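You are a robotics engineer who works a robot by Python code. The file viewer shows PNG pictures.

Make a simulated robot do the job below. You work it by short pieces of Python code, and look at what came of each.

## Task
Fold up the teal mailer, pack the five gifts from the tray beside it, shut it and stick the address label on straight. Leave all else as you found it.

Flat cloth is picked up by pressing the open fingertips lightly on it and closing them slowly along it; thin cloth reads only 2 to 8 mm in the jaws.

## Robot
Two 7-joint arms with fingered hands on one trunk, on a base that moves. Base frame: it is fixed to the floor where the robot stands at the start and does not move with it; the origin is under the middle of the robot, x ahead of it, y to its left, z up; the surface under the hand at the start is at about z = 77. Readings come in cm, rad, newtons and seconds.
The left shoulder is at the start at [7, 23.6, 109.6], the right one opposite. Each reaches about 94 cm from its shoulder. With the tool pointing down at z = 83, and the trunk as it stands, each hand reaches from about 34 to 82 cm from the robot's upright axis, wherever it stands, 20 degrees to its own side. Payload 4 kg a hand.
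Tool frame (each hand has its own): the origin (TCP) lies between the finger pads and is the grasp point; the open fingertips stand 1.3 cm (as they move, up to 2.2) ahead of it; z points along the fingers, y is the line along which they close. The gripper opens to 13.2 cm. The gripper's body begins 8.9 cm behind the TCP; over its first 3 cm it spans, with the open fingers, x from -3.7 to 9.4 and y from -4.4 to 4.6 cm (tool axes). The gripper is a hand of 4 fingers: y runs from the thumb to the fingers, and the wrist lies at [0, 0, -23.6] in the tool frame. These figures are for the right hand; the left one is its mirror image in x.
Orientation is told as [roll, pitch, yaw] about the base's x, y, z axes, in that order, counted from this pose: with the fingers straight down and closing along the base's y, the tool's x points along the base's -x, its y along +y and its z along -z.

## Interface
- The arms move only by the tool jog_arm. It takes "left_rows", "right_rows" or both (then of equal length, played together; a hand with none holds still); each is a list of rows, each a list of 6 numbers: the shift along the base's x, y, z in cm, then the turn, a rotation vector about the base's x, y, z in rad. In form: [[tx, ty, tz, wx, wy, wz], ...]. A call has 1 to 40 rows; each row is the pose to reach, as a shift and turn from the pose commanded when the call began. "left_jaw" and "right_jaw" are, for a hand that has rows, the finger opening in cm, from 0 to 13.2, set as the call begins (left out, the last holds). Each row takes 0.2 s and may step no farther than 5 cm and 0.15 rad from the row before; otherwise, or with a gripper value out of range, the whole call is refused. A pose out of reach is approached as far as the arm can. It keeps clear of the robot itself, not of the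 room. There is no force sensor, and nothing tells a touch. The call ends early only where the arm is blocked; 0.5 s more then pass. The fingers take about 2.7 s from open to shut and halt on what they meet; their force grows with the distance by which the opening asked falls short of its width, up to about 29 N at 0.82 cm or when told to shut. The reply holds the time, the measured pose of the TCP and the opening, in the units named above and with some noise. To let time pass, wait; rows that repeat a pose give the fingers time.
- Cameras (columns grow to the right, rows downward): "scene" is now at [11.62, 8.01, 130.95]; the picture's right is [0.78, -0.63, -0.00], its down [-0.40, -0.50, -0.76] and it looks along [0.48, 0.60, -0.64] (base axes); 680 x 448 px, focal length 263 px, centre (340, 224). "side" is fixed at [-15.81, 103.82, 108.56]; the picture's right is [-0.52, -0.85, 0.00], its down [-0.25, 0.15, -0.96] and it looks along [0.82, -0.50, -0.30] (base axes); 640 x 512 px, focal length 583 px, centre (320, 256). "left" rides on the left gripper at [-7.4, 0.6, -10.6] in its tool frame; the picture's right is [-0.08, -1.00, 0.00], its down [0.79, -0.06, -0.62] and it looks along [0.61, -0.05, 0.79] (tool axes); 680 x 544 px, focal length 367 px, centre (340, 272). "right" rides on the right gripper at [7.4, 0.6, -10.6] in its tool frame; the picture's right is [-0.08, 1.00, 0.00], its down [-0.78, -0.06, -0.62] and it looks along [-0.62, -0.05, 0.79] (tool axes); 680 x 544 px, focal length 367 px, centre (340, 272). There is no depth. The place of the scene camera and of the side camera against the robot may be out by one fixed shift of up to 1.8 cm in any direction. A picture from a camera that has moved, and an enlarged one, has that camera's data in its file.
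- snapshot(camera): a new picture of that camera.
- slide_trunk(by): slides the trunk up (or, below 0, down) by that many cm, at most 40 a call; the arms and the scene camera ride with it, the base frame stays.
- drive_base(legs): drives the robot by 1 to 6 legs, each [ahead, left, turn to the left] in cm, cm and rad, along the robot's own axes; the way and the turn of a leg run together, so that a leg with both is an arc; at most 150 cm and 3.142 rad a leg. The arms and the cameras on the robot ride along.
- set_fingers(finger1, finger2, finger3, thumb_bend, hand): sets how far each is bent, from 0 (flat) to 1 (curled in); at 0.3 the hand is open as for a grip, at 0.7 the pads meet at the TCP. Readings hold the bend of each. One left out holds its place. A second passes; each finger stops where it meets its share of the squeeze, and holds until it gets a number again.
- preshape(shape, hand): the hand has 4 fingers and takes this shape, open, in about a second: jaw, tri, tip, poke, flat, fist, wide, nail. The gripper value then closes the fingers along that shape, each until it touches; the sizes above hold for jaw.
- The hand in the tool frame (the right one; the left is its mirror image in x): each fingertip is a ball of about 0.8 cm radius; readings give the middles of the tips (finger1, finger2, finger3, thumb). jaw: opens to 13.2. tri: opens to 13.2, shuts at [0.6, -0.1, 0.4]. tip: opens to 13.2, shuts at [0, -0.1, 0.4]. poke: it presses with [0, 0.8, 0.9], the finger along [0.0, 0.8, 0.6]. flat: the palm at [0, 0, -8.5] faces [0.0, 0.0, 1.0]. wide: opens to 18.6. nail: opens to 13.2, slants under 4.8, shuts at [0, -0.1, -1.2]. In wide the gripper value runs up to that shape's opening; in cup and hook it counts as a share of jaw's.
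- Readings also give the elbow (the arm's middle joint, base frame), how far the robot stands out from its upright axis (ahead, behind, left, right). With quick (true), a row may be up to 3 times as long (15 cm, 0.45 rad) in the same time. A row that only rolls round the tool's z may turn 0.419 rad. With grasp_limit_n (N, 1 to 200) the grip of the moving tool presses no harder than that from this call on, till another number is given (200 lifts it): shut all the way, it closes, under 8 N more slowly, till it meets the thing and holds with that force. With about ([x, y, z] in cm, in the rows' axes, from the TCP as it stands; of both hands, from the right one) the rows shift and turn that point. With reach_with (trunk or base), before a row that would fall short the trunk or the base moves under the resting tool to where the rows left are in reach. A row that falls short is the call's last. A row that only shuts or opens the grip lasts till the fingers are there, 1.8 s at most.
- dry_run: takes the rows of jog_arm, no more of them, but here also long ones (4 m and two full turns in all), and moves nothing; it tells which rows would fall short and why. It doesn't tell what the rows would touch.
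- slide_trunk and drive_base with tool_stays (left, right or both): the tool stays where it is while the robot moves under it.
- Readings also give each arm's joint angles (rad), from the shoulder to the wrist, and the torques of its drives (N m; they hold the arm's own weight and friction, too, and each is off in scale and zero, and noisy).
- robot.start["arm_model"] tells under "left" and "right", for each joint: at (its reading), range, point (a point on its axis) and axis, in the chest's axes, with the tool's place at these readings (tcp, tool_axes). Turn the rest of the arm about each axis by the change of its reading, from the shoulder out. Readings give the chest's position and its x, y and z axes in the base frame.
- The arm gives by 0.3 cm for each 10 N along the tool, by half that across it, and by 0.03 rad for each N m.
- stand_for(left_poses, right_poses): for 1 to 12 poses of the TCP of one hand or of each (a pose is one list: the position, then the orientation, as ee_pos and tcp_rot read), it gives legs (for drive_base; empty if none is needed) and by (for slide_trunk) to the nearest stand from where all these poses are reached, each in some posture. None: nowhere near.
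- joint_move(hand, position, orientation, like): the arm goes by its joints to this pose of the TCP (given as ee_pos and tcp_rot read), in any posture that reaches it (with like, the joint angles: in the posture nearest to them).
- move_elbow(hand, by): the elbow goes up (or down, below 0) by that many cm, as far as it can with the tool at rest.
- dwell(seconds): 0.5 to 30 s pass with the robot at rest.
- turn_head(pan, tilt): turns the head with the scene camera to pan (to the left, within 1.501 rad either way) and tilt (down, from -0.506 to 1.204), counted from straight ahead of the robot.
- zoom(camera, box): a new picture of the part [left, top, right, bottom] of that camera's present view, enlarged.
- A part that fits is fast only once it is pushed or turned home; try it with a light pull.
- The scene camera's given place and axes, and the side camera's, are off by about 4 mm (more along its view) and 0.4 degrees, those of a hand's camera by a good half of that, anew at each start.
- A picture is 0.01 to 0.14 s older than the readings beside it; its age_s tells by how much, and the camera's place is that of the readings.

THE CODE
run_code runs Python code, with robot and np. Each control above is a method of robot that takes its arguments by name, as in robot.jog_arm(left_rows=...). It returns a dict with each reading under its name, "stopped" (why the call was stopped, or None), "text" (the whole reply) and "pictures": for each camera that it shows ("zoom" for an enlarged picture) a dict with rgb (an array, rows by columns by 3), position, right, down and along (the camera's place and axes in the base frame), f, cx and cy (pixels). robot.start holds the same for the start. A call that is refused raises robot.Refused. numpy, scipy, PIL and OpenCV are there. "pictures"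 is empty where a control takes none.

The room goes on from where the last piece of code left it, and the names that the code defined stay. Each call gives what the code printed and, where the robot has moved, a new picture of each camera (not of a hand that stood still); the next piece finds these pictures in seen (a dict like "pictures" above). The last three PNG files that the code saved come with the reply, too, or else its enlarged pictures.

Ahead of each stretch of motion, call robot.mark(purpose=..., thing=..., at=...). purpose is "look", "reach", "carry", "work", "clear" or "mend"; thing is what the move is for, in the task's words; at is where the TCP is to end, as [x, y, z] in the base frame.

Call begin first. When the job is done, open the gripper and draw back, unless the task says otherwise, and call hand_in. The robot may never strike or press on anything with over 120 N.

Request:
begin()

```text
The code runs in /workdir/runs/start0.
clock: 0.0
left_ee_pos: [36.17, 42.63, 98.81]
left_tcp_rot: [-0.001, 0.002, 0.0]
left_width: 13.17
left_shape: jaw
left_bend: [0.3, 0.3, 0.3, 0.3]
left_fingertips: [[-2.28, 7.45, 0.45], [-0.09, 7.45, 0.54], [2.3, 7.44, 0.52], [-0.06, -7.66, 0.37]]
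left_joint angles: [0.134, 2.344, 0.005, 2.182, -1.189, 0.7, -2.442]
left_joint torques: [7.02, 9.97, 7.49, -2.9, -0.06, 0.0, -0.09]
left_elbow: [6.75, 48.3, 133.79]
right_ee_pos: [55.96, 1.7, 99.09]
right_tcp_rot: [-0.002, 0.003, 0.001]
right_width: 13.19
right_shape: jaw
right_bend: [0.3, 0.3, 0.3, 0.3]
right_fingertips: [[2.3, 7.39, 0.51], [0.05, 7.46, 0.57], [-2.24, 7.38, 0.5], [-0.02, -7.54, 0.39]]
right_joint angles: [2.192, -0.01, -1.937, 1.232, -1.454, 0.703, 1.168]
right_joint torques: [18.42, 4.26, 4.51, -6.67, -0.31, 0.28, 0.05]
right_elbow: [36.05, -20.33, 128.75]
trunk travel left (down, up): [-57.5, 36.5]
robot x, y, heading: [0.14, -0.09, 0.001]
stands out: [61.3, 28.8, 57.0, 29.9]
chest position: [0.42, 0.25, 110.08]
chest axes: [[1.0, 0.0, -0.0029], [0.0, 1.0, -0.0017], [0.0029, 0.0017, 1.0]]
head pan, tilt: [0.894, 0.696]
at 0 s; pictures: scene, right, left, side
```

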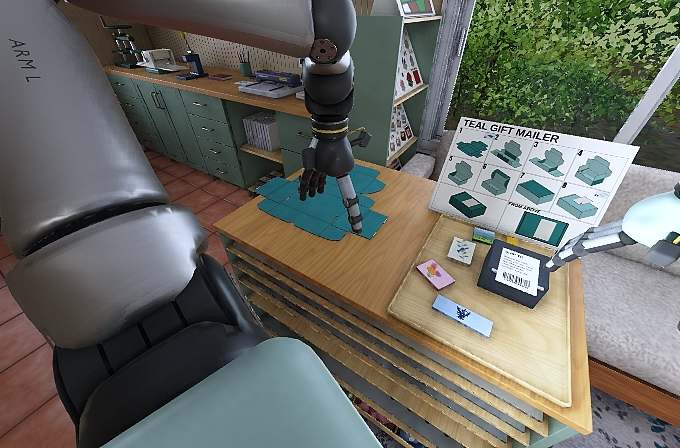

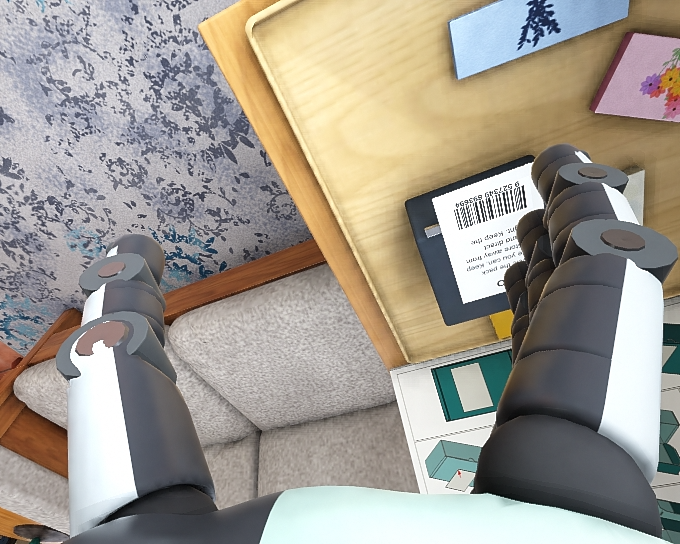

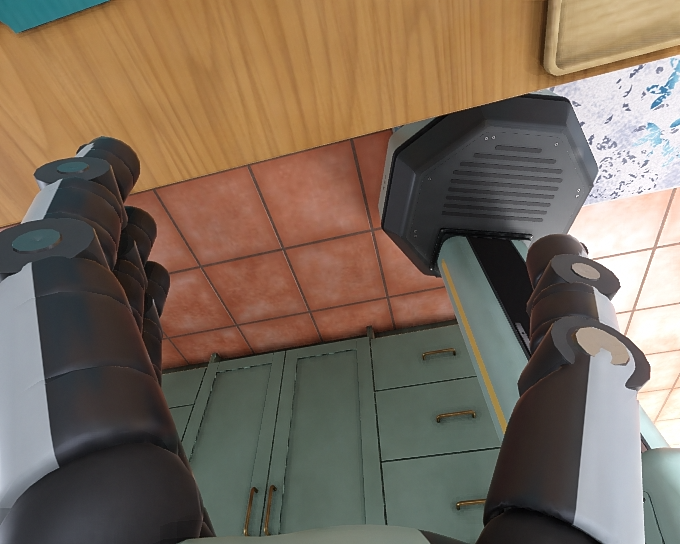

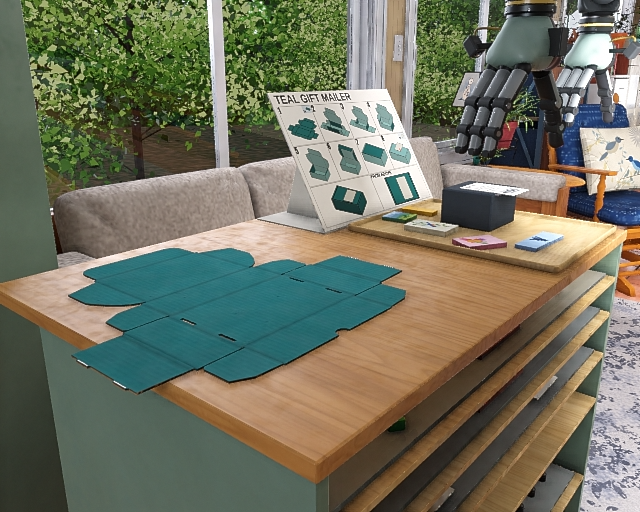

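```python
import pprint
print(robot.start.keys())
pprint.pprint(robot.start["arm_model"])
for k,v in robot.start["pictures"].items():
    print(k,{a:b for a,b in v.items() if a!='rgb'})
r=robot.zoom(camera="scene",box=[420,105,650,260])
r=robot.zoom(camera="side",box=[265,80,440,240])
r=robot.zoom(camera="side",box=[50,220,420,410])
```

```text
dict_keys(['stopped', 'text', 'clock', 'left_ee_pos', 'left_tcp_rot', 'left_width', 'left_shape', 'left_bend', 'left_fingertips', 'left_joint angles', 'left_joint torques', 'left_elbow', 'right_ee_pos', 'right_tcp_rot', 'right_width', 'right_shape', 'right_bend', 'right_fingertips', 'right_joint angles', 'right_joint torques', 'right_elbow', 'trunk travel left (down, up)', 'robot x, y, heading', 'stands out', 'chest position', 'chest axes', 'head pan, tilt', 'pictures', 'arm_model'])
{'left': {'at': [0.13474,
                 2.3431,
                 0.00541,
                 2.18184,
                 -1.18874,
                 0.70023,
                 -2.44154],
          'axis': [[0.0, -1.0, -0.0017],
                   [0.9906, -0.0002, 0.1371],
                   [0.0957, -0.7151, -0.6924],
                   [0.1036, 0.699, -0.7076],
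                   [-0.4896, -0.5834, -0.6481],
                   [-0.7648, 0.6443, -0.0023],
                   [-0.0049, -0.0023, 1.0]],
          'point': [[6.69, 16.04, -0.48],
                    [6.69, 23.36, -0.46],
                    [5.69, 30.82, 6.75],
                    [6.47, 48.19, 24.03],
                    [32.26, 38.44, 18.17],
                    [35.55, 42.32, 12.2],
                    [35.58, 42.33, 6.7]],
          'range': [[-1.15192, 2.96706],
                    [-0.40143, 2.56563],
                    [-2.56563, 2.56563],
                    [0.03491, 2.51327],
                    [-1.46608, 1.46608],
                    [-2.00713, 2.00713],
                    [-3.00197, 3.00197]],
          'slides': [False, False, False, False, False, False, False],
          'tcp': [35.67, 42.37, -11.44],
          'tool_axes': [[-1.0, 0.0001, -0.0049],
                        [0.0001, 1.0, 0.0023],
                        [0.0049, 0.0023, -1.0]]},
 'right': {'at': [2.19144,
                  -0.00995,
                  -1.93784,
                  1.23273,
                  -1.45386,
                  0.70267,
                  1.16763],
           'axis': [[0.0, -1.0, -0.0017],
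                    [0.584, 0.0014, -0.8118],
                    [0.8117, 0.0089, 0.584],
                    [-0.548, 0.3575, 0.7563],
                    [0.6988, -0.3012, 0.6488],
                    [0.3927, 0.9197, 0.004],
                    [0.0047, 0.0024, -1.0]],
           'point': [[6.69, -16.41, -0.53],
                     [6.69, -23.74, -0.54],
                     [15.14, -23.65, 5.54],
                     [35.52, -20.5, 18.81],
                     [50.59, 3.32, 18.48],
                     [55.28, 1.35, 12.5],
                     [55.31, 1.36, 7.0]],
           'range': [[-1.15192, 2.96706],
                     [-0.40143, 2.56563],
                     [-2.56563, 2.56563],
                     [0.03491, 2.51327],
                     [-1.46608, 1.46608],
                     [-2.00713, 2.00713],
                     [-3.00197, 3.00197]],
           'slides': [False, False, False, False, False, False, False],
           'tcp': [55.39, 1.4, -11.13],
           'tool_axes': [[-1.0, 0.0004, -0.0047],
                         [0.0004, 1.0, 0.0024],
                         [0.0047, 0.0024, -1.0]]}}
scene {'position': array([ 11.62,   8.01, 130.95]), 'right': array([ 0.7797, -0.6262, -0.0012]), 'down': array([-0.4043, -0.502 , -0.7646]), 'along': array([ 0.4782,  0.5966, -0.6445]), 'f': 263.4, 'cx': 340.0, 'cy': 224.0, 'age_s': 0.021}
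right {'position': array([ 48.55,   2.31, 109.7 ]), 'right': array([ 0.0782,  0.997 , -0.001 ]), 'down': array([ 0.7853, -0.061 ,  0.616 ]), 'along': array([ 0.6141, -0.0489, -0.7877]), 'f': 367.0, 'cx': 340.0, 'cy': 272.0, 'age_s': 0.041}
left {'position': array([ 43.65,  43.37, 109.38]), 'right': array([ 0.0774, -0.997 ,  0.0015]), 'down': array([-0.7841, -0.0599,  0.6177]), 'along': array([-0.6158, -0.049 , -0.7863]), 'f': 367.0, 'cx': 340.0, 'cy': 272.0, 'age_s': 0.031}
side {'position': array([-15.81, 103.82, 108.56]), 'right': array([-0.5199, -0.8542,  0.    ]), 'down': array([-0.2531,  0.1541, -0.9551]), 'along': array([ 0.8159, -0.4966, -0.2963]), 'f': 582.8, 'cx': 320.0, 'cy': 256.0, 'age_s': 0.105}
at 0 s; pictures: 002_zoom.png, 003_zoom.png, 004_zoom.png
```

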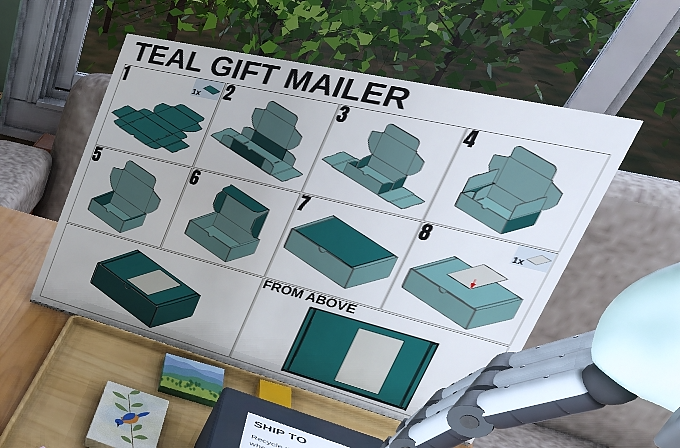

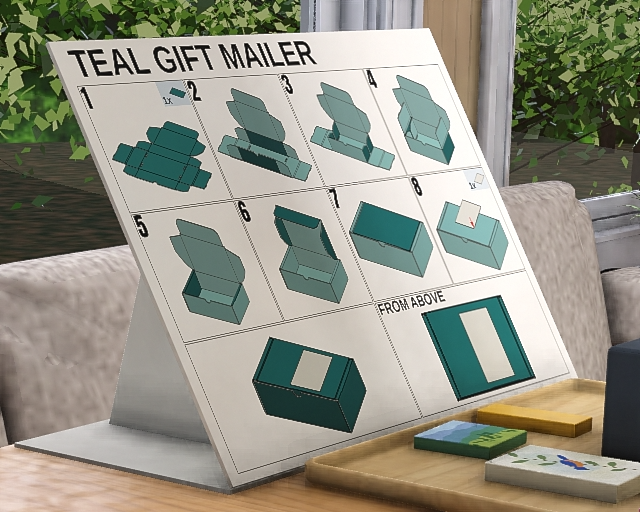

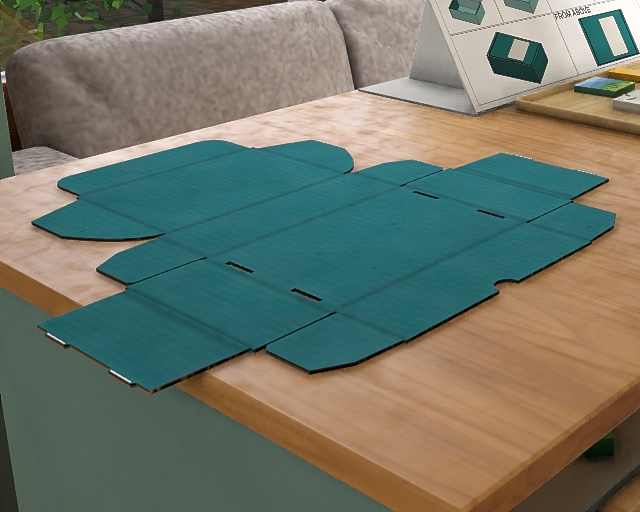

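```python
r=robot.zoom(camera="scene",box=[452,123,532,176])
r=robot.zoom(camera="scene",box=[520,135,625,204])
r=robot.zoom(camera="scene",box=[440,150,530,209])
```

```text
at 0 s; pictures: 005_zoom.png, 006_zoom.png, 007_zoom.png
```

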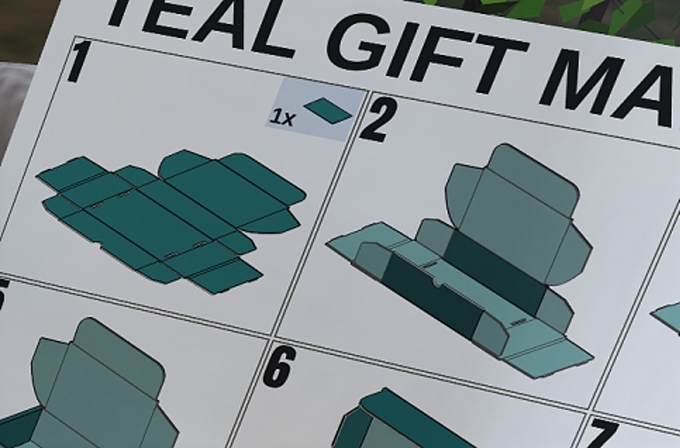

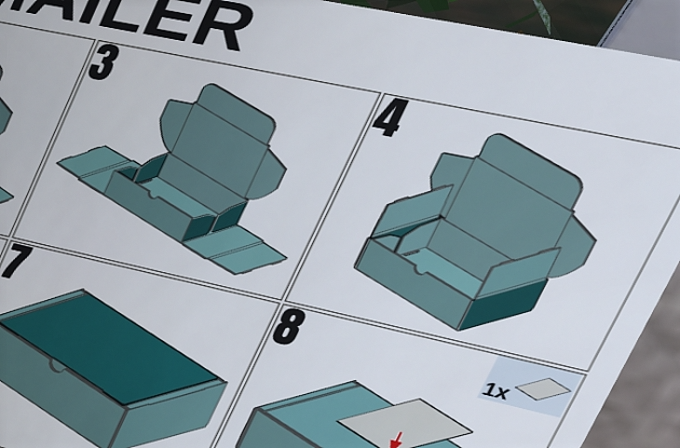

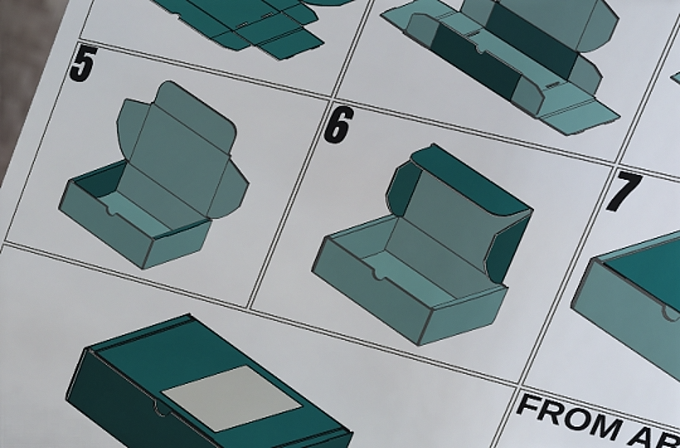

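```python
r=robot.zoom(camera="scene",box=[500,170,620,249])
r=robot.zoom(camera="scene",box=[400,215,580,345])
r=robot.zoom(camera="scene",box=[240,150,400,255])
```

```text
at 0 s; pictures: 008_zoom.png, 009_zoom.png, 010_zoom.png
```

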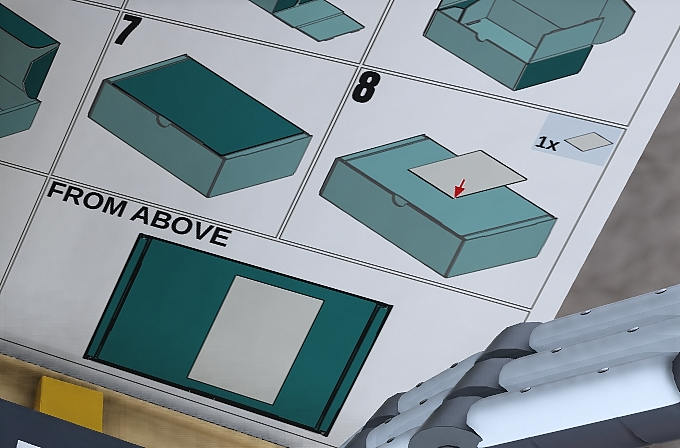

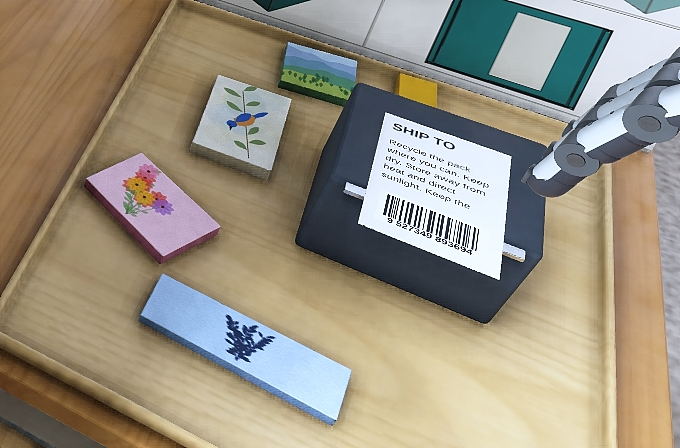

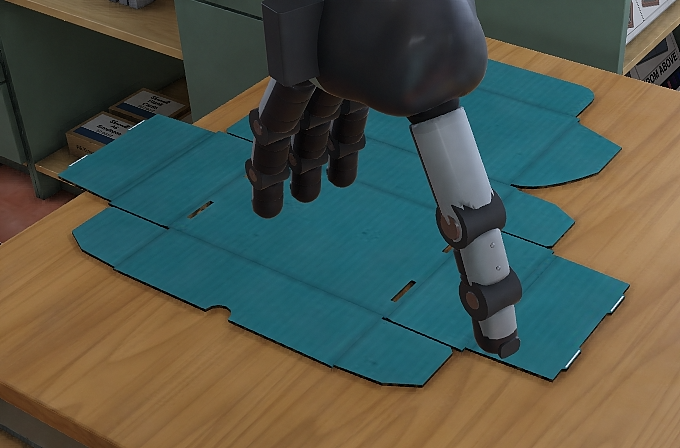

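```python
import cv2, json
from PIL import Image
from scipy.spatial.transform import Rotation as Rot
np.set_printoptions(precision=2,suppress=True,linewidth=160)
def ray(p,u,v):
    d=np.array(p['along'])+np.array(p['right'])*(u-p['cx'])/p['f']+np.array(p['down'])*(v-p['cy'])/p['f']
    return np.array(p['position'],float),d/np.linalg.norm(d)
def onz(p,u,v,z):
    o,d=ray(p,u,v); return o+d*(z-o[2])/d[2]
def proj(p,X):
    X=np.asarray(X,float)-p['position']
    w=X@p['along']
    return np.stack([p['cx']+p['f']*(X@p['right'])/w,p['cy']+p['f']*(X@p['down'])/w],-1)
def tri(obs):
    A=np.zeros((3,3));b=np.zeros(3)
    for p,u,v in obs:
        o,d=ray(p,u,v);M=np.eye(3)-np.outer(d,d);A+=M;b+=M@o
    X=np.linalg.solve(A,b)
    return X,[round(float(np.linalg.norm(np.cross(X-ray(p,u,v)[0],ray(p,u,v)[1]))),2) for p,u,v in obs]
def ortho(p,x0,x1,y0,y1,z,s=12,grid=5):
    # up = +x, left = +y
    H=int((x1-x0)*s);W=int((y1-y0)*s)
    yy,xx=np.meshgrid(y1-(np.arange(W)+.5)/s,x1-(np.arange(H)+.5)/s)
    uv=proj(p,np.stack([xx,yy,np.full_like(xx,z)],-1)).astype(np.float32)
    im=cv2.remap(np.ascontiguousarray(p['rgb']),uv[...,0]-.5,uv[...,1]-.5,cv2.INTER_CUBIC)
    if grid:
        for x in np.arange(np.ceil(x0/grid)*grid,x1,grid):
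            r=int((x1-x)*s); cv2.putText(im,"%g"%x,(0,r),0,.4,(255,255,0),1)
            for y in np.arange(np.ceil(y0/grid)*grid,y1,grid):
                cv2.drawMarker(im,(int((y1-y)*s),r),(255,255,0),0,5,1)
        for y in np.arange(np.ceil(y0/grid)*grid,y1,grid):
            cv2.putText(im,"%g"%y,(int((y1-y)*s),10),0,.4,(255,255,0),1)
    return im
def save(im,n): Image.fromarray(im).save(n)
zs=robot.zoom(camera="side",box=[50,220,420,410])['pictures']['zoom']
zc=robot.zoom(camera="scene",box=[240,150,400,255])['pictures']['zoom']
print({a:b for a,b in zs.items() if a!='rgb'},zs['rgb'].shape)
S0=robot.start['pictures']
save(ortho(zs,20,85,40,110,77,s=14),'a.png')
save(ortho(zc,20,85,40,110,77,s=14),'b.png')
save(ortho(S0['scene'],10,100,-20,110,77,s=8,grid=10),'c.png')
```

```text
{'position': array([-15.81, 103.82, 108.56]), 'right': array([-0.52, -0.85,  0.  ]), 'down': array([-0.25,  0.15, -0.96]), 'along': array([ 0.82, -0.5 , -0.3 ]), 'f': 1008.1, 'cx': 467.0, 'cy': 153.9, 'age_s': 0.105} (512, 640, 3)
at 0 s; pictures: a.png, b.png, c.png
```

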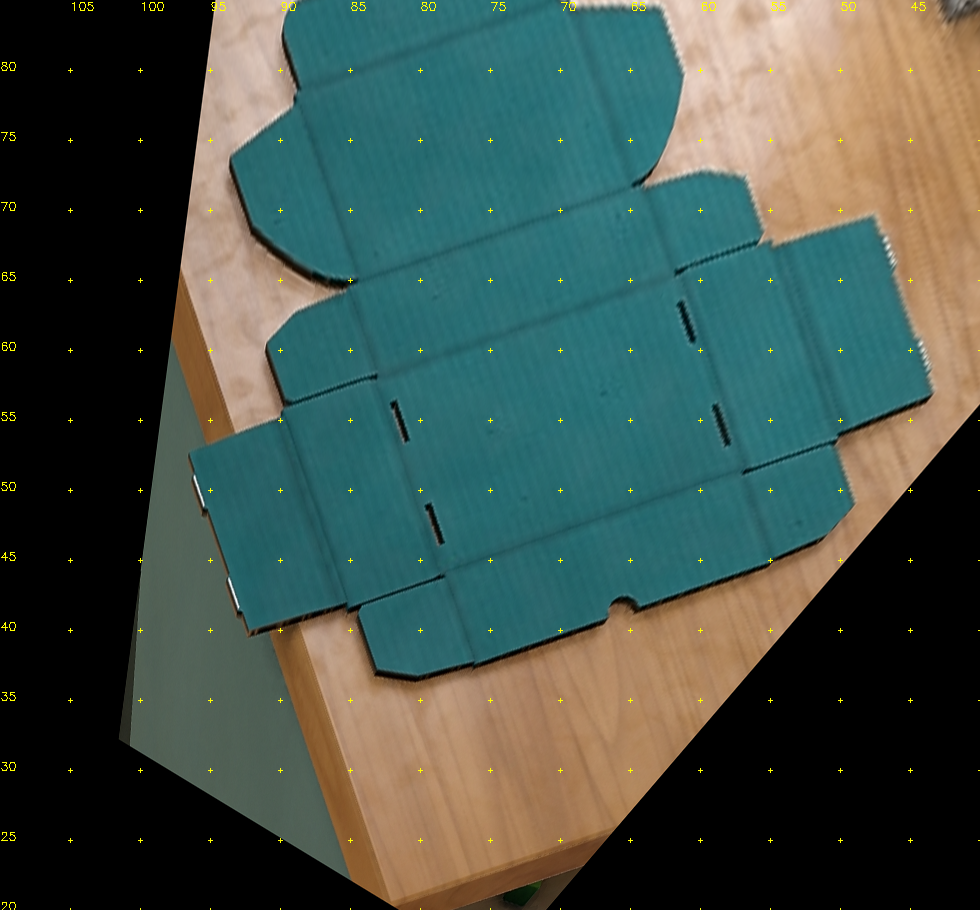

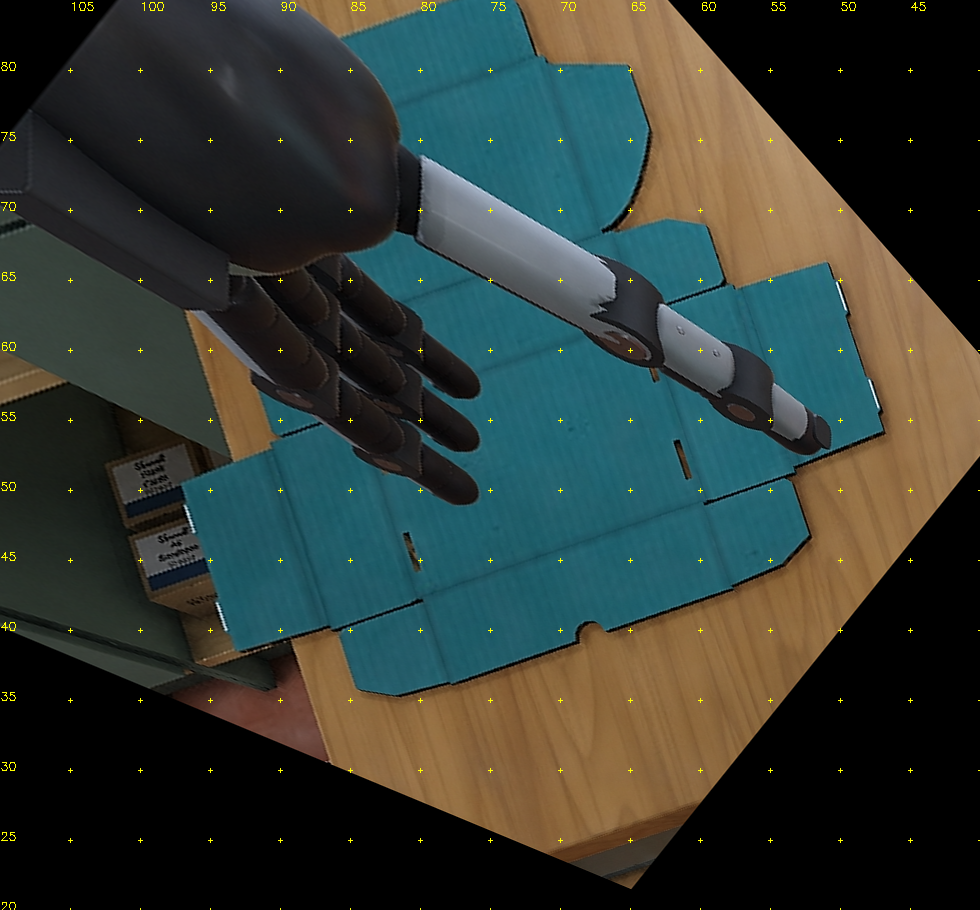

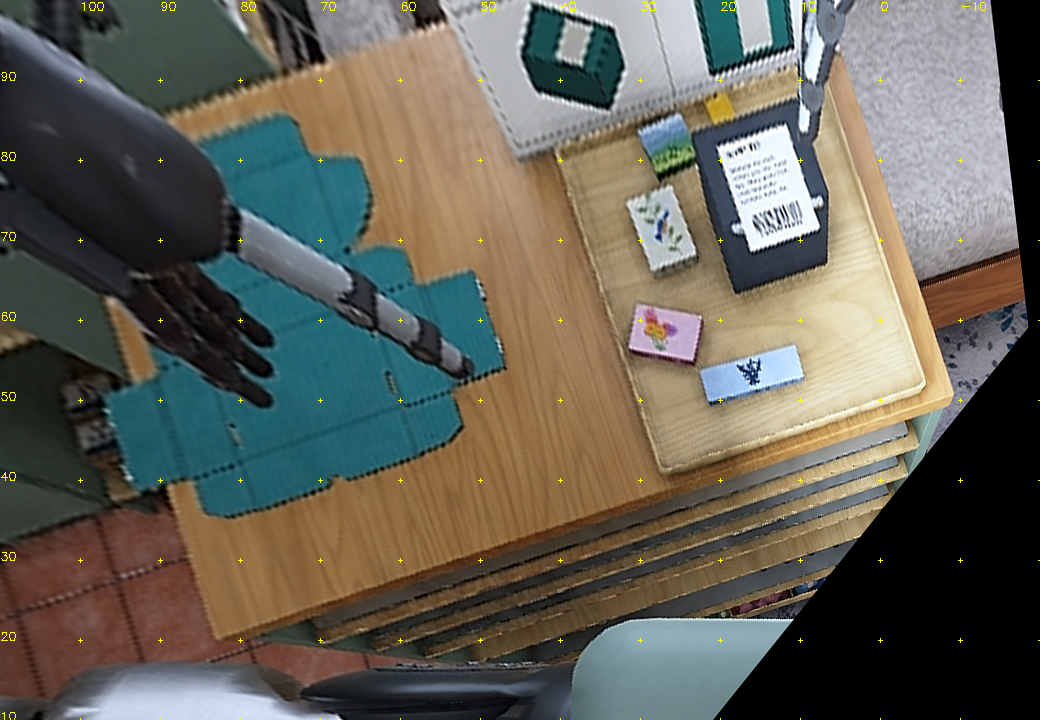

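```python
z1=robot.zoom(camera="side",box=[180,310,305,410])['pictures']['zoom']
z2=robot.zoom(camera="side",box=[60,240,185,340])['pictures']['zoom']
z3=robot.zoom(camera="side",box=[295,245,420,345])['pictures']['zoom']
```

```text
at 0 s; pictures: 013_zoom.png, 014_zoom.png, 015_zoom.png
```

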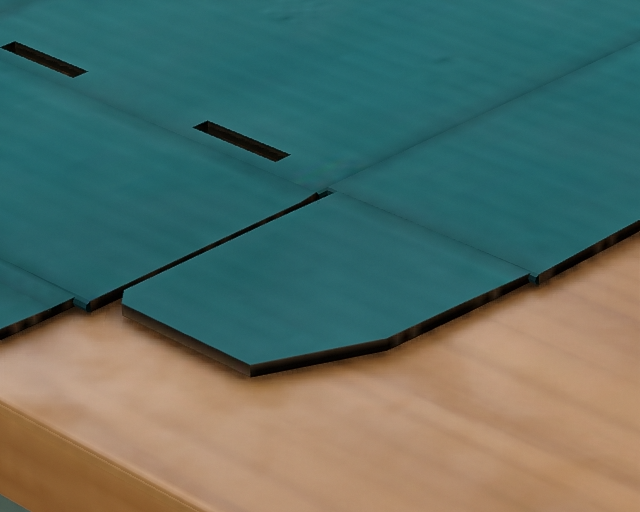

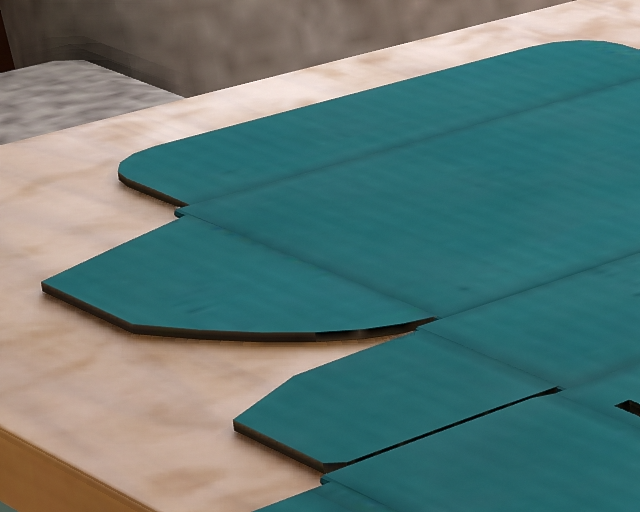

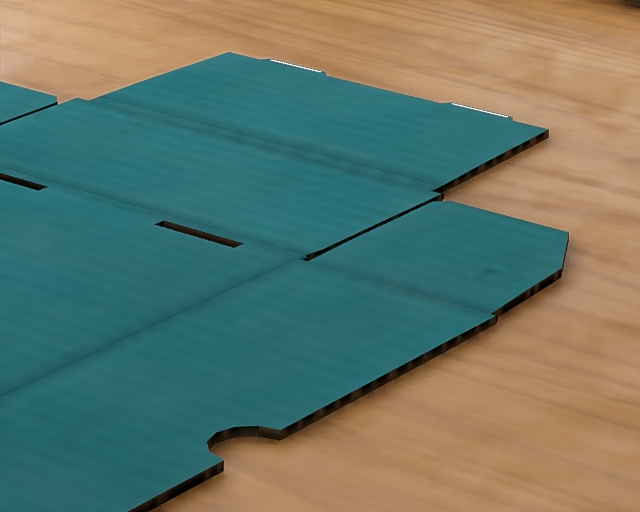

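```python
z4=robot.zoom(camera="side",box=[65,310,190,410])['pictures']['zoom']
z5=robot.zoom(camera="side",box=[420,160,570,280])['pictures']['zoom']
z6=robot.zoom(camera="side",box=[440,0,640,160])['pictures']['zoom']
```

```text
at 0 s; pictures: 016_zoom.png, 017_zoom.png, 018_zoom.png
```

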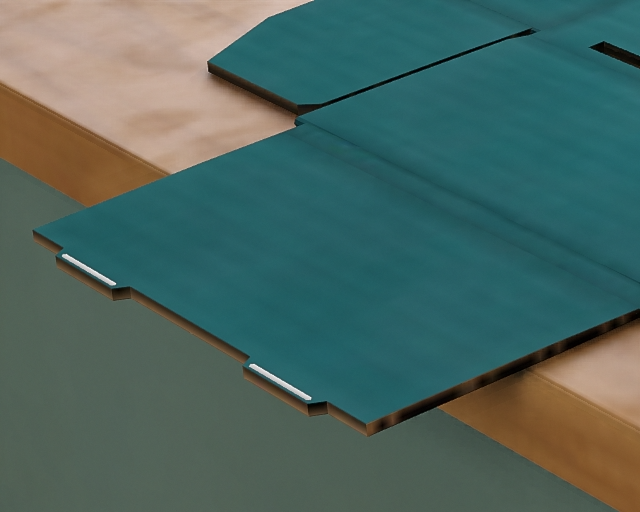

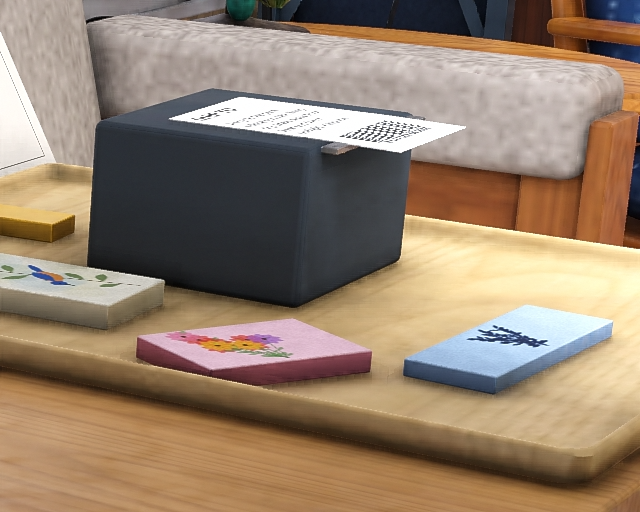

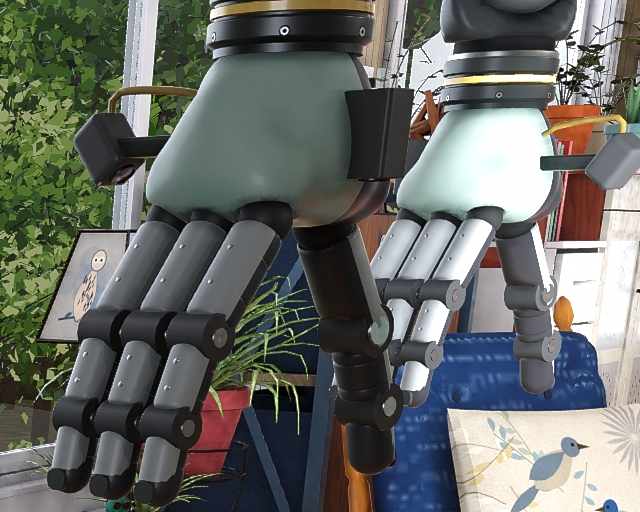

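```python
R0=np.diag([-1.,1,-1])
def toolR(rpy): return Rot.from_euler('xyz',rpy).as_matrix()@R0
def tips(r,h): return np.array(r[h+'_ee_pos'])+np.array(r[h+'_fingertips'])@toolR(r[h+'_tcp_rot']).T
def draw(p,pts,rad=0.8,col=(255,0,0),im=None):
    im=np.ascontiguousarray(p['rgb']).copy() if im is None else im
    for X in np.atleast_2d(pts):
        u,v=proj(p,X); w=(X-p['position'])@p['along']
        if w>0: cv2.circle(im,(int(u*16),int(v*16)),int(max(1,rad*p['f']/w)*16),col,1,cv2.LINE_AA,4)
    return im
st=robot.start
P=np.vstack([tips(st,'left'),tips(st,'right')])
print(P)
z6=robot.zoom(camera="side",box=[445,70,605,198])['pictures']['zoom']
z7=robot.zoom(camera="scene",box=[280,160,400,240])['pictures']['zoom']
save(draw(z6,P),'a.png'); save(draw(z7,P),'b.png')
print(proj(z6,P)); print(proj(z7,P))
save(draw(S0['right'],P),'c.png')
```

```text
[[38.45 50.08 98.35]
 [36.26 50.08 98.26]
 [33.87 50.07 98.29]
 [36.23 34.97 98.45]
 [53.65  9.09 98.57]
 [55.9   9.16 98.51]
 [58.19  9.08 98.57]
 [55.99 -5.84 98.72]]
[[ 57.62 357.65]
 [107.97 368.75]
 [166.37 377.56]
 [429.54 330.62]
 [479.23 249.24]
 [436.35 246.91]
 [396.59 241.65]
 [632.85 227.94]]
[[ 205.19  182.24]
 [ 159.41  203.43]
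 [ 107.46  224.99]
 [ 410.88  399.76]
 [1479.35  614.46]
 [1507.34  576.65]
 [1542.27  540.11]
 [2234.05  955.97]]
at 0 s; pictures: a.png, b.png, c.png
```

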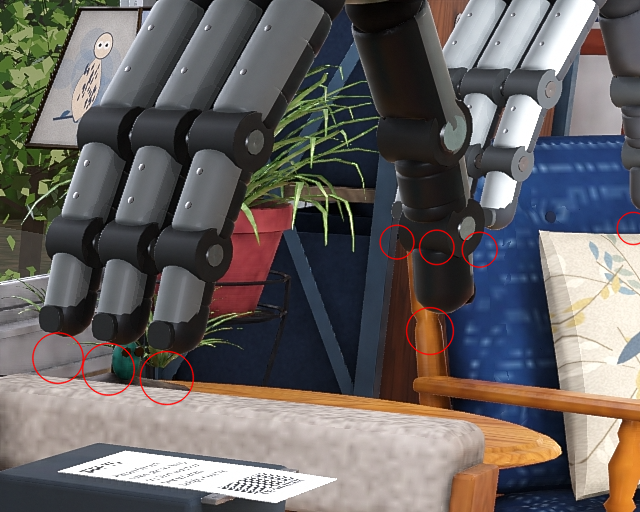

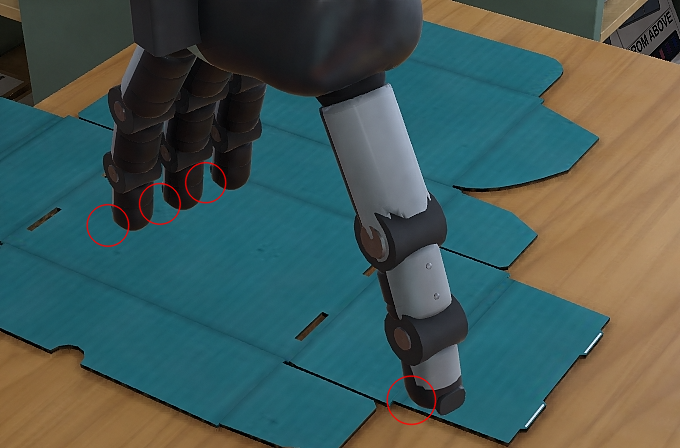

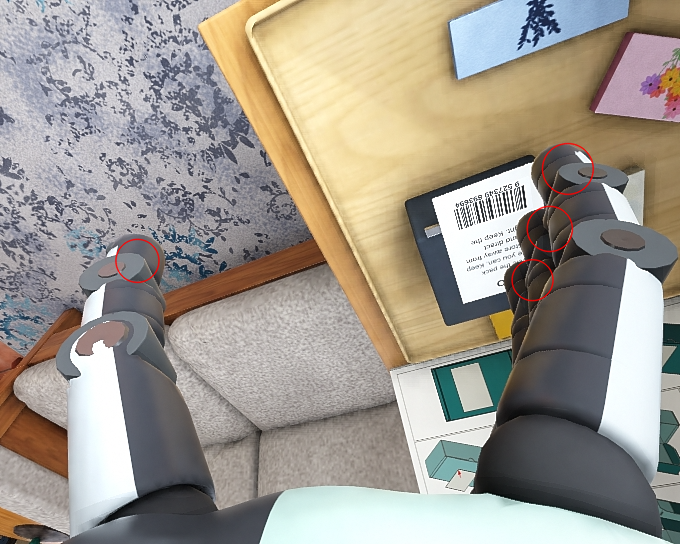

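```python
import time
L=S0['left']
for n,(u,v) in dict(cab1=(165,372),cab2=(370,337),cab3=(455,322),b1=(390,130),b2=(380,225),b3=(430,277),b4=(570,220),b5=(598,165),b6=(570,98)).items():
    print(n,onz(L,u,v,0),onz(L,u,v,8),onz(L,u,v,20))
for n,(u,v) in dict(e1=(130,194),e2=(390,127),e3=(670,56),blank=(20,32)).items(): print(n,onz(L,u,v,77))
Sc=S0['scene']
for n,(u,v) in dict(c1=(247,190),c2=(150,150),c3=(190,168)).items(): print(n,onz(Sc,u,v,0))
for n,(u,v) in dict(c1=(285,112),c2=(110,72),sh=(389,163)).items(): print(n,onz(Sc,u,v,90))
r=robot.zoom(camera="scene",box=[90,0,450,237])
save(ortho(L,-80,50,-60,130,0,s=5,grid=10),'a.png')
save(ortho(Sc,-20,200,-60,300,0,s=3,grid=20),'b.png')
save(r['pictures']['zoom']['rgb'],'c.png')
```

```text
cab1 [-109.51  115.87    0.  ] [-98.31 110.57   8.  ] [-81.51 102.61  20.  ]
cab2 [-77.3   20.56   0.  ] [-68.45  22.23   8.  ] [-55.18  24.73  20.  ]
cab3 [-65.22 -14.24   0.  ] [-57.25 -10.03   8.  ] [-45.31  -3.71  20.  ]
b1 [11.44 26.12  0.  ] [13.8  27.38  8.  ] [17.33 29.28 20.  ]
b2 [-20.44  24.41   0.  ] [-15.75  25.8    8.  ] [-8.72 27.88 20.  ]
b3 [-41.81   1.97   0.  ] [-35.56   4.99   8.  ] [-26.19   9.54  20.  ]
b4 [-13.52 -40.     0.  ] [ -9.33 -33.9    8.  ] [ -3.06 -24.76  20.  ]
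b5 [  5.94 -39.62   0.  ] [  8.7  -33.55   8.  ] [ 12.84 -24.44  20.  ]
b6 [ 23.81 -22.1   -0.  ] [ 25.26 -17.32   8.  ] [ 27.44 -10.13  20.  ]
e1 [26.25 62.2  77.  ]
e2 [34.36 38.3  77.  ]
e3 [41.26 17.71 77.  ]
blank [39.02 66.73 77.  ]
c1 [ 72.87 219.9    0.  ]
c2 [ 20.59 371.19   0.  ]
c3 [ 44.31 296.42   0.  ]
c1 [ 74.15 128.73  90.  ]
c2 [ 17.83 298.21  90.  ]
sh [74.39 60.23 90.  ]
at 0 s; pictures: a.png, b.png, c.png
```

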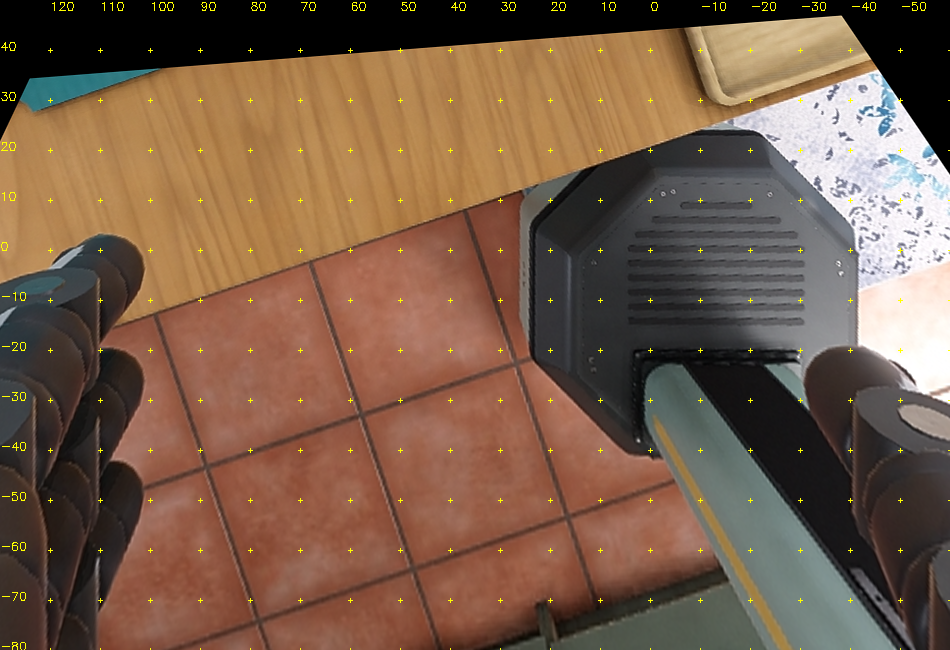

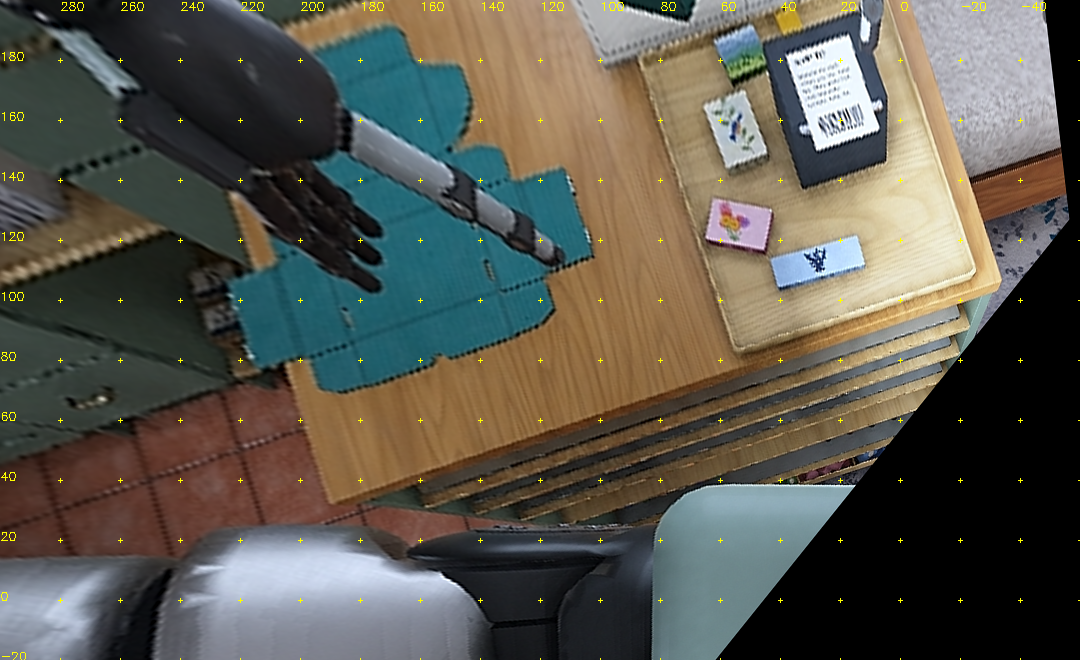

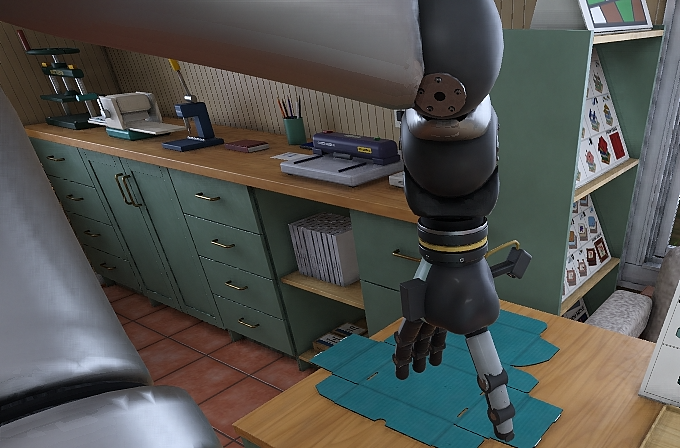

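```python
Rl=toolR(st['left_tcp_rot']); pl=np.array(st['left_ee_pos'])
def toolray(p,u,v,R,t):
    o,d=ray(p,u,v); return R.T@(o-t),R.T@d
def onx(p,u,v,x,R,t):
    o,d=toolray(p,u,v,R,t); return o+d*(x-o[0])/d[0]
for n,(u,v),xs in [('th_pip',(603,345),(-1.0,-1.2,-1.4)),('th_dip',(585,270),(-1.0,-1.2,-1.4)),('f_pip',(37,240),(-3.2,-3.4,-3.6)),('f_dip',(68,170),(-3.2,-3.4,-3.6))]:
    print(n,[onx(L,u,v,x,Rl,pl) for x in xs])
za=robot.zoom(camera="side",box=[450,0,600,165])['pictures']['zoom']
zb=robot.zoom(camera="scene",box=[270,90,420,245])['pictures']['zoom']
zl=robot.zoom(camera="scene",box=[520,170,680,290])['pictures']['zoom']
print(robot.start['text'][:300])
print([m for m in dir(robot) if not m.startswith('_')])
```

```text
th_pip [array([-1.  , -6.27, -4.58]), array([-1.2 , -6.05, -4.77]), array([-1.4 , -5.84, -4.95])]
th_dip [array([-1.  , -7.52, -1.44]), array([-1.2 , -7.27, -1.72]), array([-1.4 , -7.01, -2.01])]
f_pip [array([-3.2 ,  6.18, -4.7 ]), array([-3.4 ,  5.92, -4.98]), array([-3.6 ,  5.67, -5.26])]
f_dip [array([-3.2 ,  7.38, -1.57]), array([-3.4 ,  7.06, -2.  ]), array([-3.6 ,  6.75, -2.42])]
clock: 0.0
left_ee_pos: [36.17, 42.63, 98.81]
left_tcp_rot: [-0.001, 0.002, 0.0]
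left_width: 13.17
left_shape: jaw
left_bend: [0.3, 0.3, 0.3, 0.3]
left_fingertips: [[-2.28, 7.45, 0.45], [-0.09, 7.45, 0.54], [2.3, 7.44, 0.52], [-0.06, -7.66, 0.37]]
left_joint angles: [0.134, 2.344, 0.005, 2.182, -1.1
['Refused', 'start']
at 0 s; pictures: 022_zoom.png, 023_zoom.png, 024_zoom.png
```

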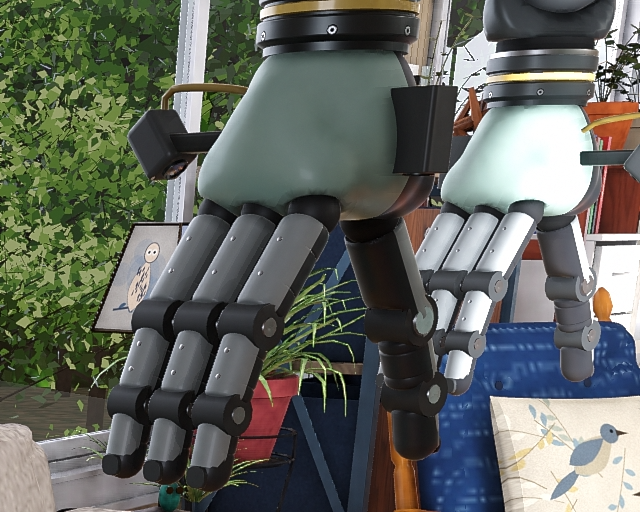

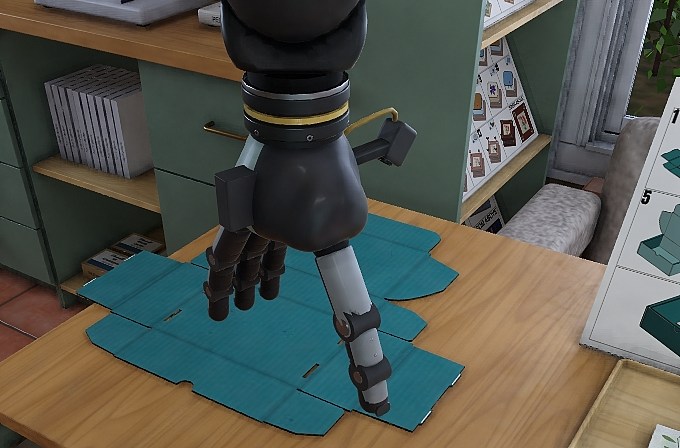

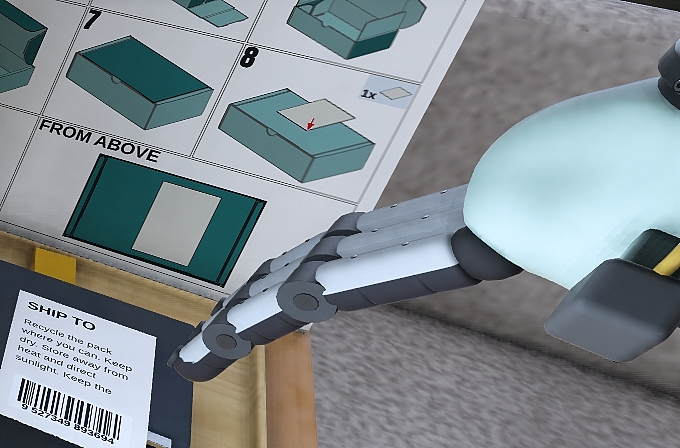

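```python
def mosaic(cam,boxes):
    return [robot.zoom(camera=cam,box=b)['pictures']['zoom'] for b in boxes]
zA=robot.zoom(camera="scene",box=[250,185,330,238])['pictures']['zoom']
zB=robot.zoom(camera="scene",box=[315,195,395,248])['pictures']['zoom']
zC=robot.zoom(camera="scene",box=[325,155,405,208])['pictures']['zoom']
```

```text
at 0 s; pictures: 025_zoom.png, 026_zoom.png, 027_zoom.png
```

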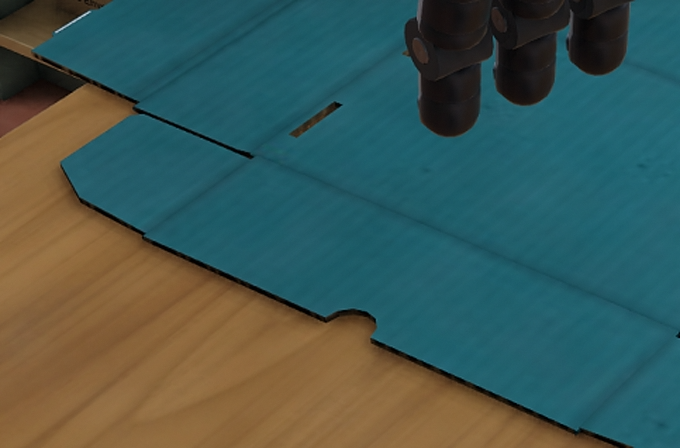

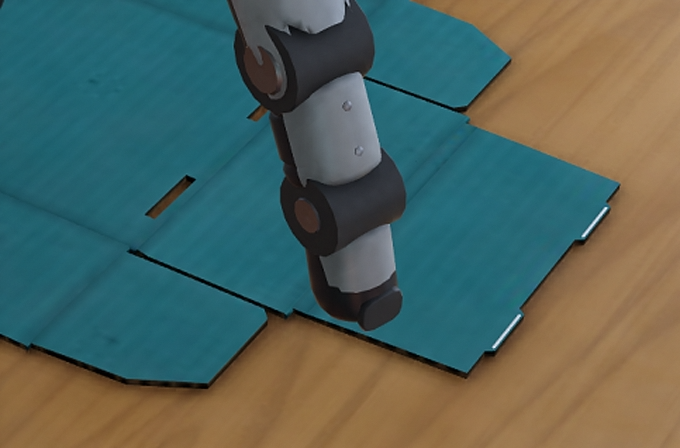

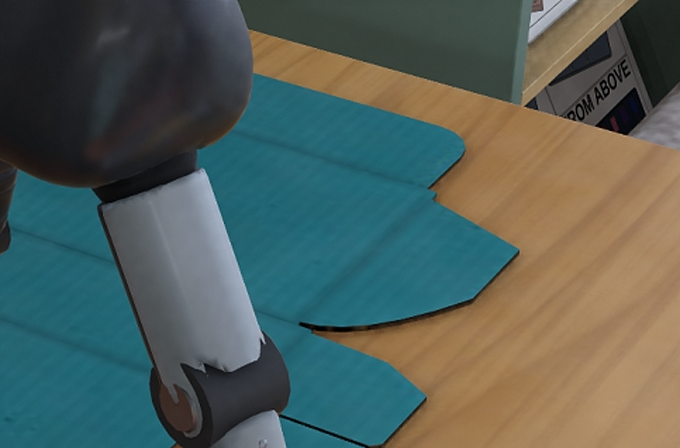

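```python
from scipy.optimize import least_squares
def adj(p,par):
    q=dict(p); Rr=Rot.from_rotvec(par[3:6]).as_matrix()
    q['position']=np.array(p['position'])+par[:3]
    for k in('right','down','along'): q[k]=Rr@p[k]
    return q
# features: name: [(cam,pic,u,v)]
F={
'earFL1':[('d',z1,250,364),('s',zA,61,163)],
'earFL2':[('d',z1,388,338),('s',zA,80,197)],
'fwL':[('d',z1,537,273),('s',zA,143,233)],
'inRF':[('d',z3,549,128),('s',zB,468,372)],
'inRB':[('d',z3,229,52),('s',zB,620,184)],
'earFR1':[('d',z3,569,233),('s',zB,208,383)],
'earFR2':[('d',z3,562,270),('s',zB,125,379)],
'fwR':[('d',z3,496,315),('s',zA,578,428)],
'nR':[('d',z3,283,430),('s',zA,372,338)],
'nL':[('d',z3,223,461),('s',zA,327,317)],
'inLF':[('d',z4,368,424),('s',zA,33,50)],
}
Pt=np.vstack([tips(st,'left'),tips(st,'right')])
K=[('d',z6,70,308,Pt[0]),('d',z6,120,318,Pt[1]),('d',z6,179,325,Pt[2]),('d',z6,444,283,Pt[3]),('d',z6,497,208,Pt[4]),
   ('s',z7,231,171,Pt[0]),('s',z7,183,189,Pt[1]),('s',z7,133,209,Pt[2]),('s',z7,430,385,Pt[3]),('s',zl,197,362,Pt[4])]
names=list(F)
def res(x):
    par={'s':x[:6],'d':x[6:12]}; z=x[12]; out=[]
    for i,n in enumerate(names):
        X=np.array([x[13+2*i],x[14+2*i],z])
        for c,p,u,v in F[n]:
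            q=adj(p,par[c]); o,d=ray(q,u,v); out+=list(np.cross(X-o,d)/0.06)
    for c,p,u,v,X in K:
        q=adj(p,par[c]); o,d=ray(q,u,v); out+=list(np.cross(X-o,d)/0.12)
    out+=list(x[:3]/1.2)+list(x[6:9]/1.2)+list(x[3:6]/0.005)+list(x[9:12]/0.005)+[(z-77.3)/1.0]
    return np.array(out)
x0=np.r_[np.zeros(12),77.3,np.concatenate([onz(*F[n][1][1:],77.3)[:2] for n in names])]
sol=least_squares(res,x0); x=sol.x
print(x[:3],x[3:6]*57.3,x[6:9],x[9:12]*57.3,x[12],np.sqrt(np.mean(sol.fun**2)))
cov=np.linalg.inv(sol.jac.T@sol.jac); print(np.sqrt(np.diag(cov))[:15])
for i,n in enumerate(names): print(n,x[13+2*i:15+2*i])
CS,CD,ZB=x[:6].copy(),x[6:12].copy(),x[12]
```

```text
[-0.73  0.11 -0.65] [ 0.19 -0.12  0.32] [ 0.37 -0.38 -1.39] [0.15 0.13 0.19] 77.25993059155584 0.40327558957784104
[0.2  0.19 0.17 0.   0.   0.   0.4  0.36 0.2  0.   0.   0.   0.13 0.17 0.27]
earFL1 [34.51 84.1 ]
earFL2 [34.05 81.34]
fwL [34.92 77.52]
inRF [52.91 46.93]
inRB [64.78 51.02]
earFR1 [45.5  52.15]
earFR2 [43.38 54.11]
fwR [41.78 57.65]
nR [38.66 66.47]
nL [37.98 68.6 ]
inLF [37.16 92.7 ]
at 0 s; pictures: none, as the robot has not moved
```

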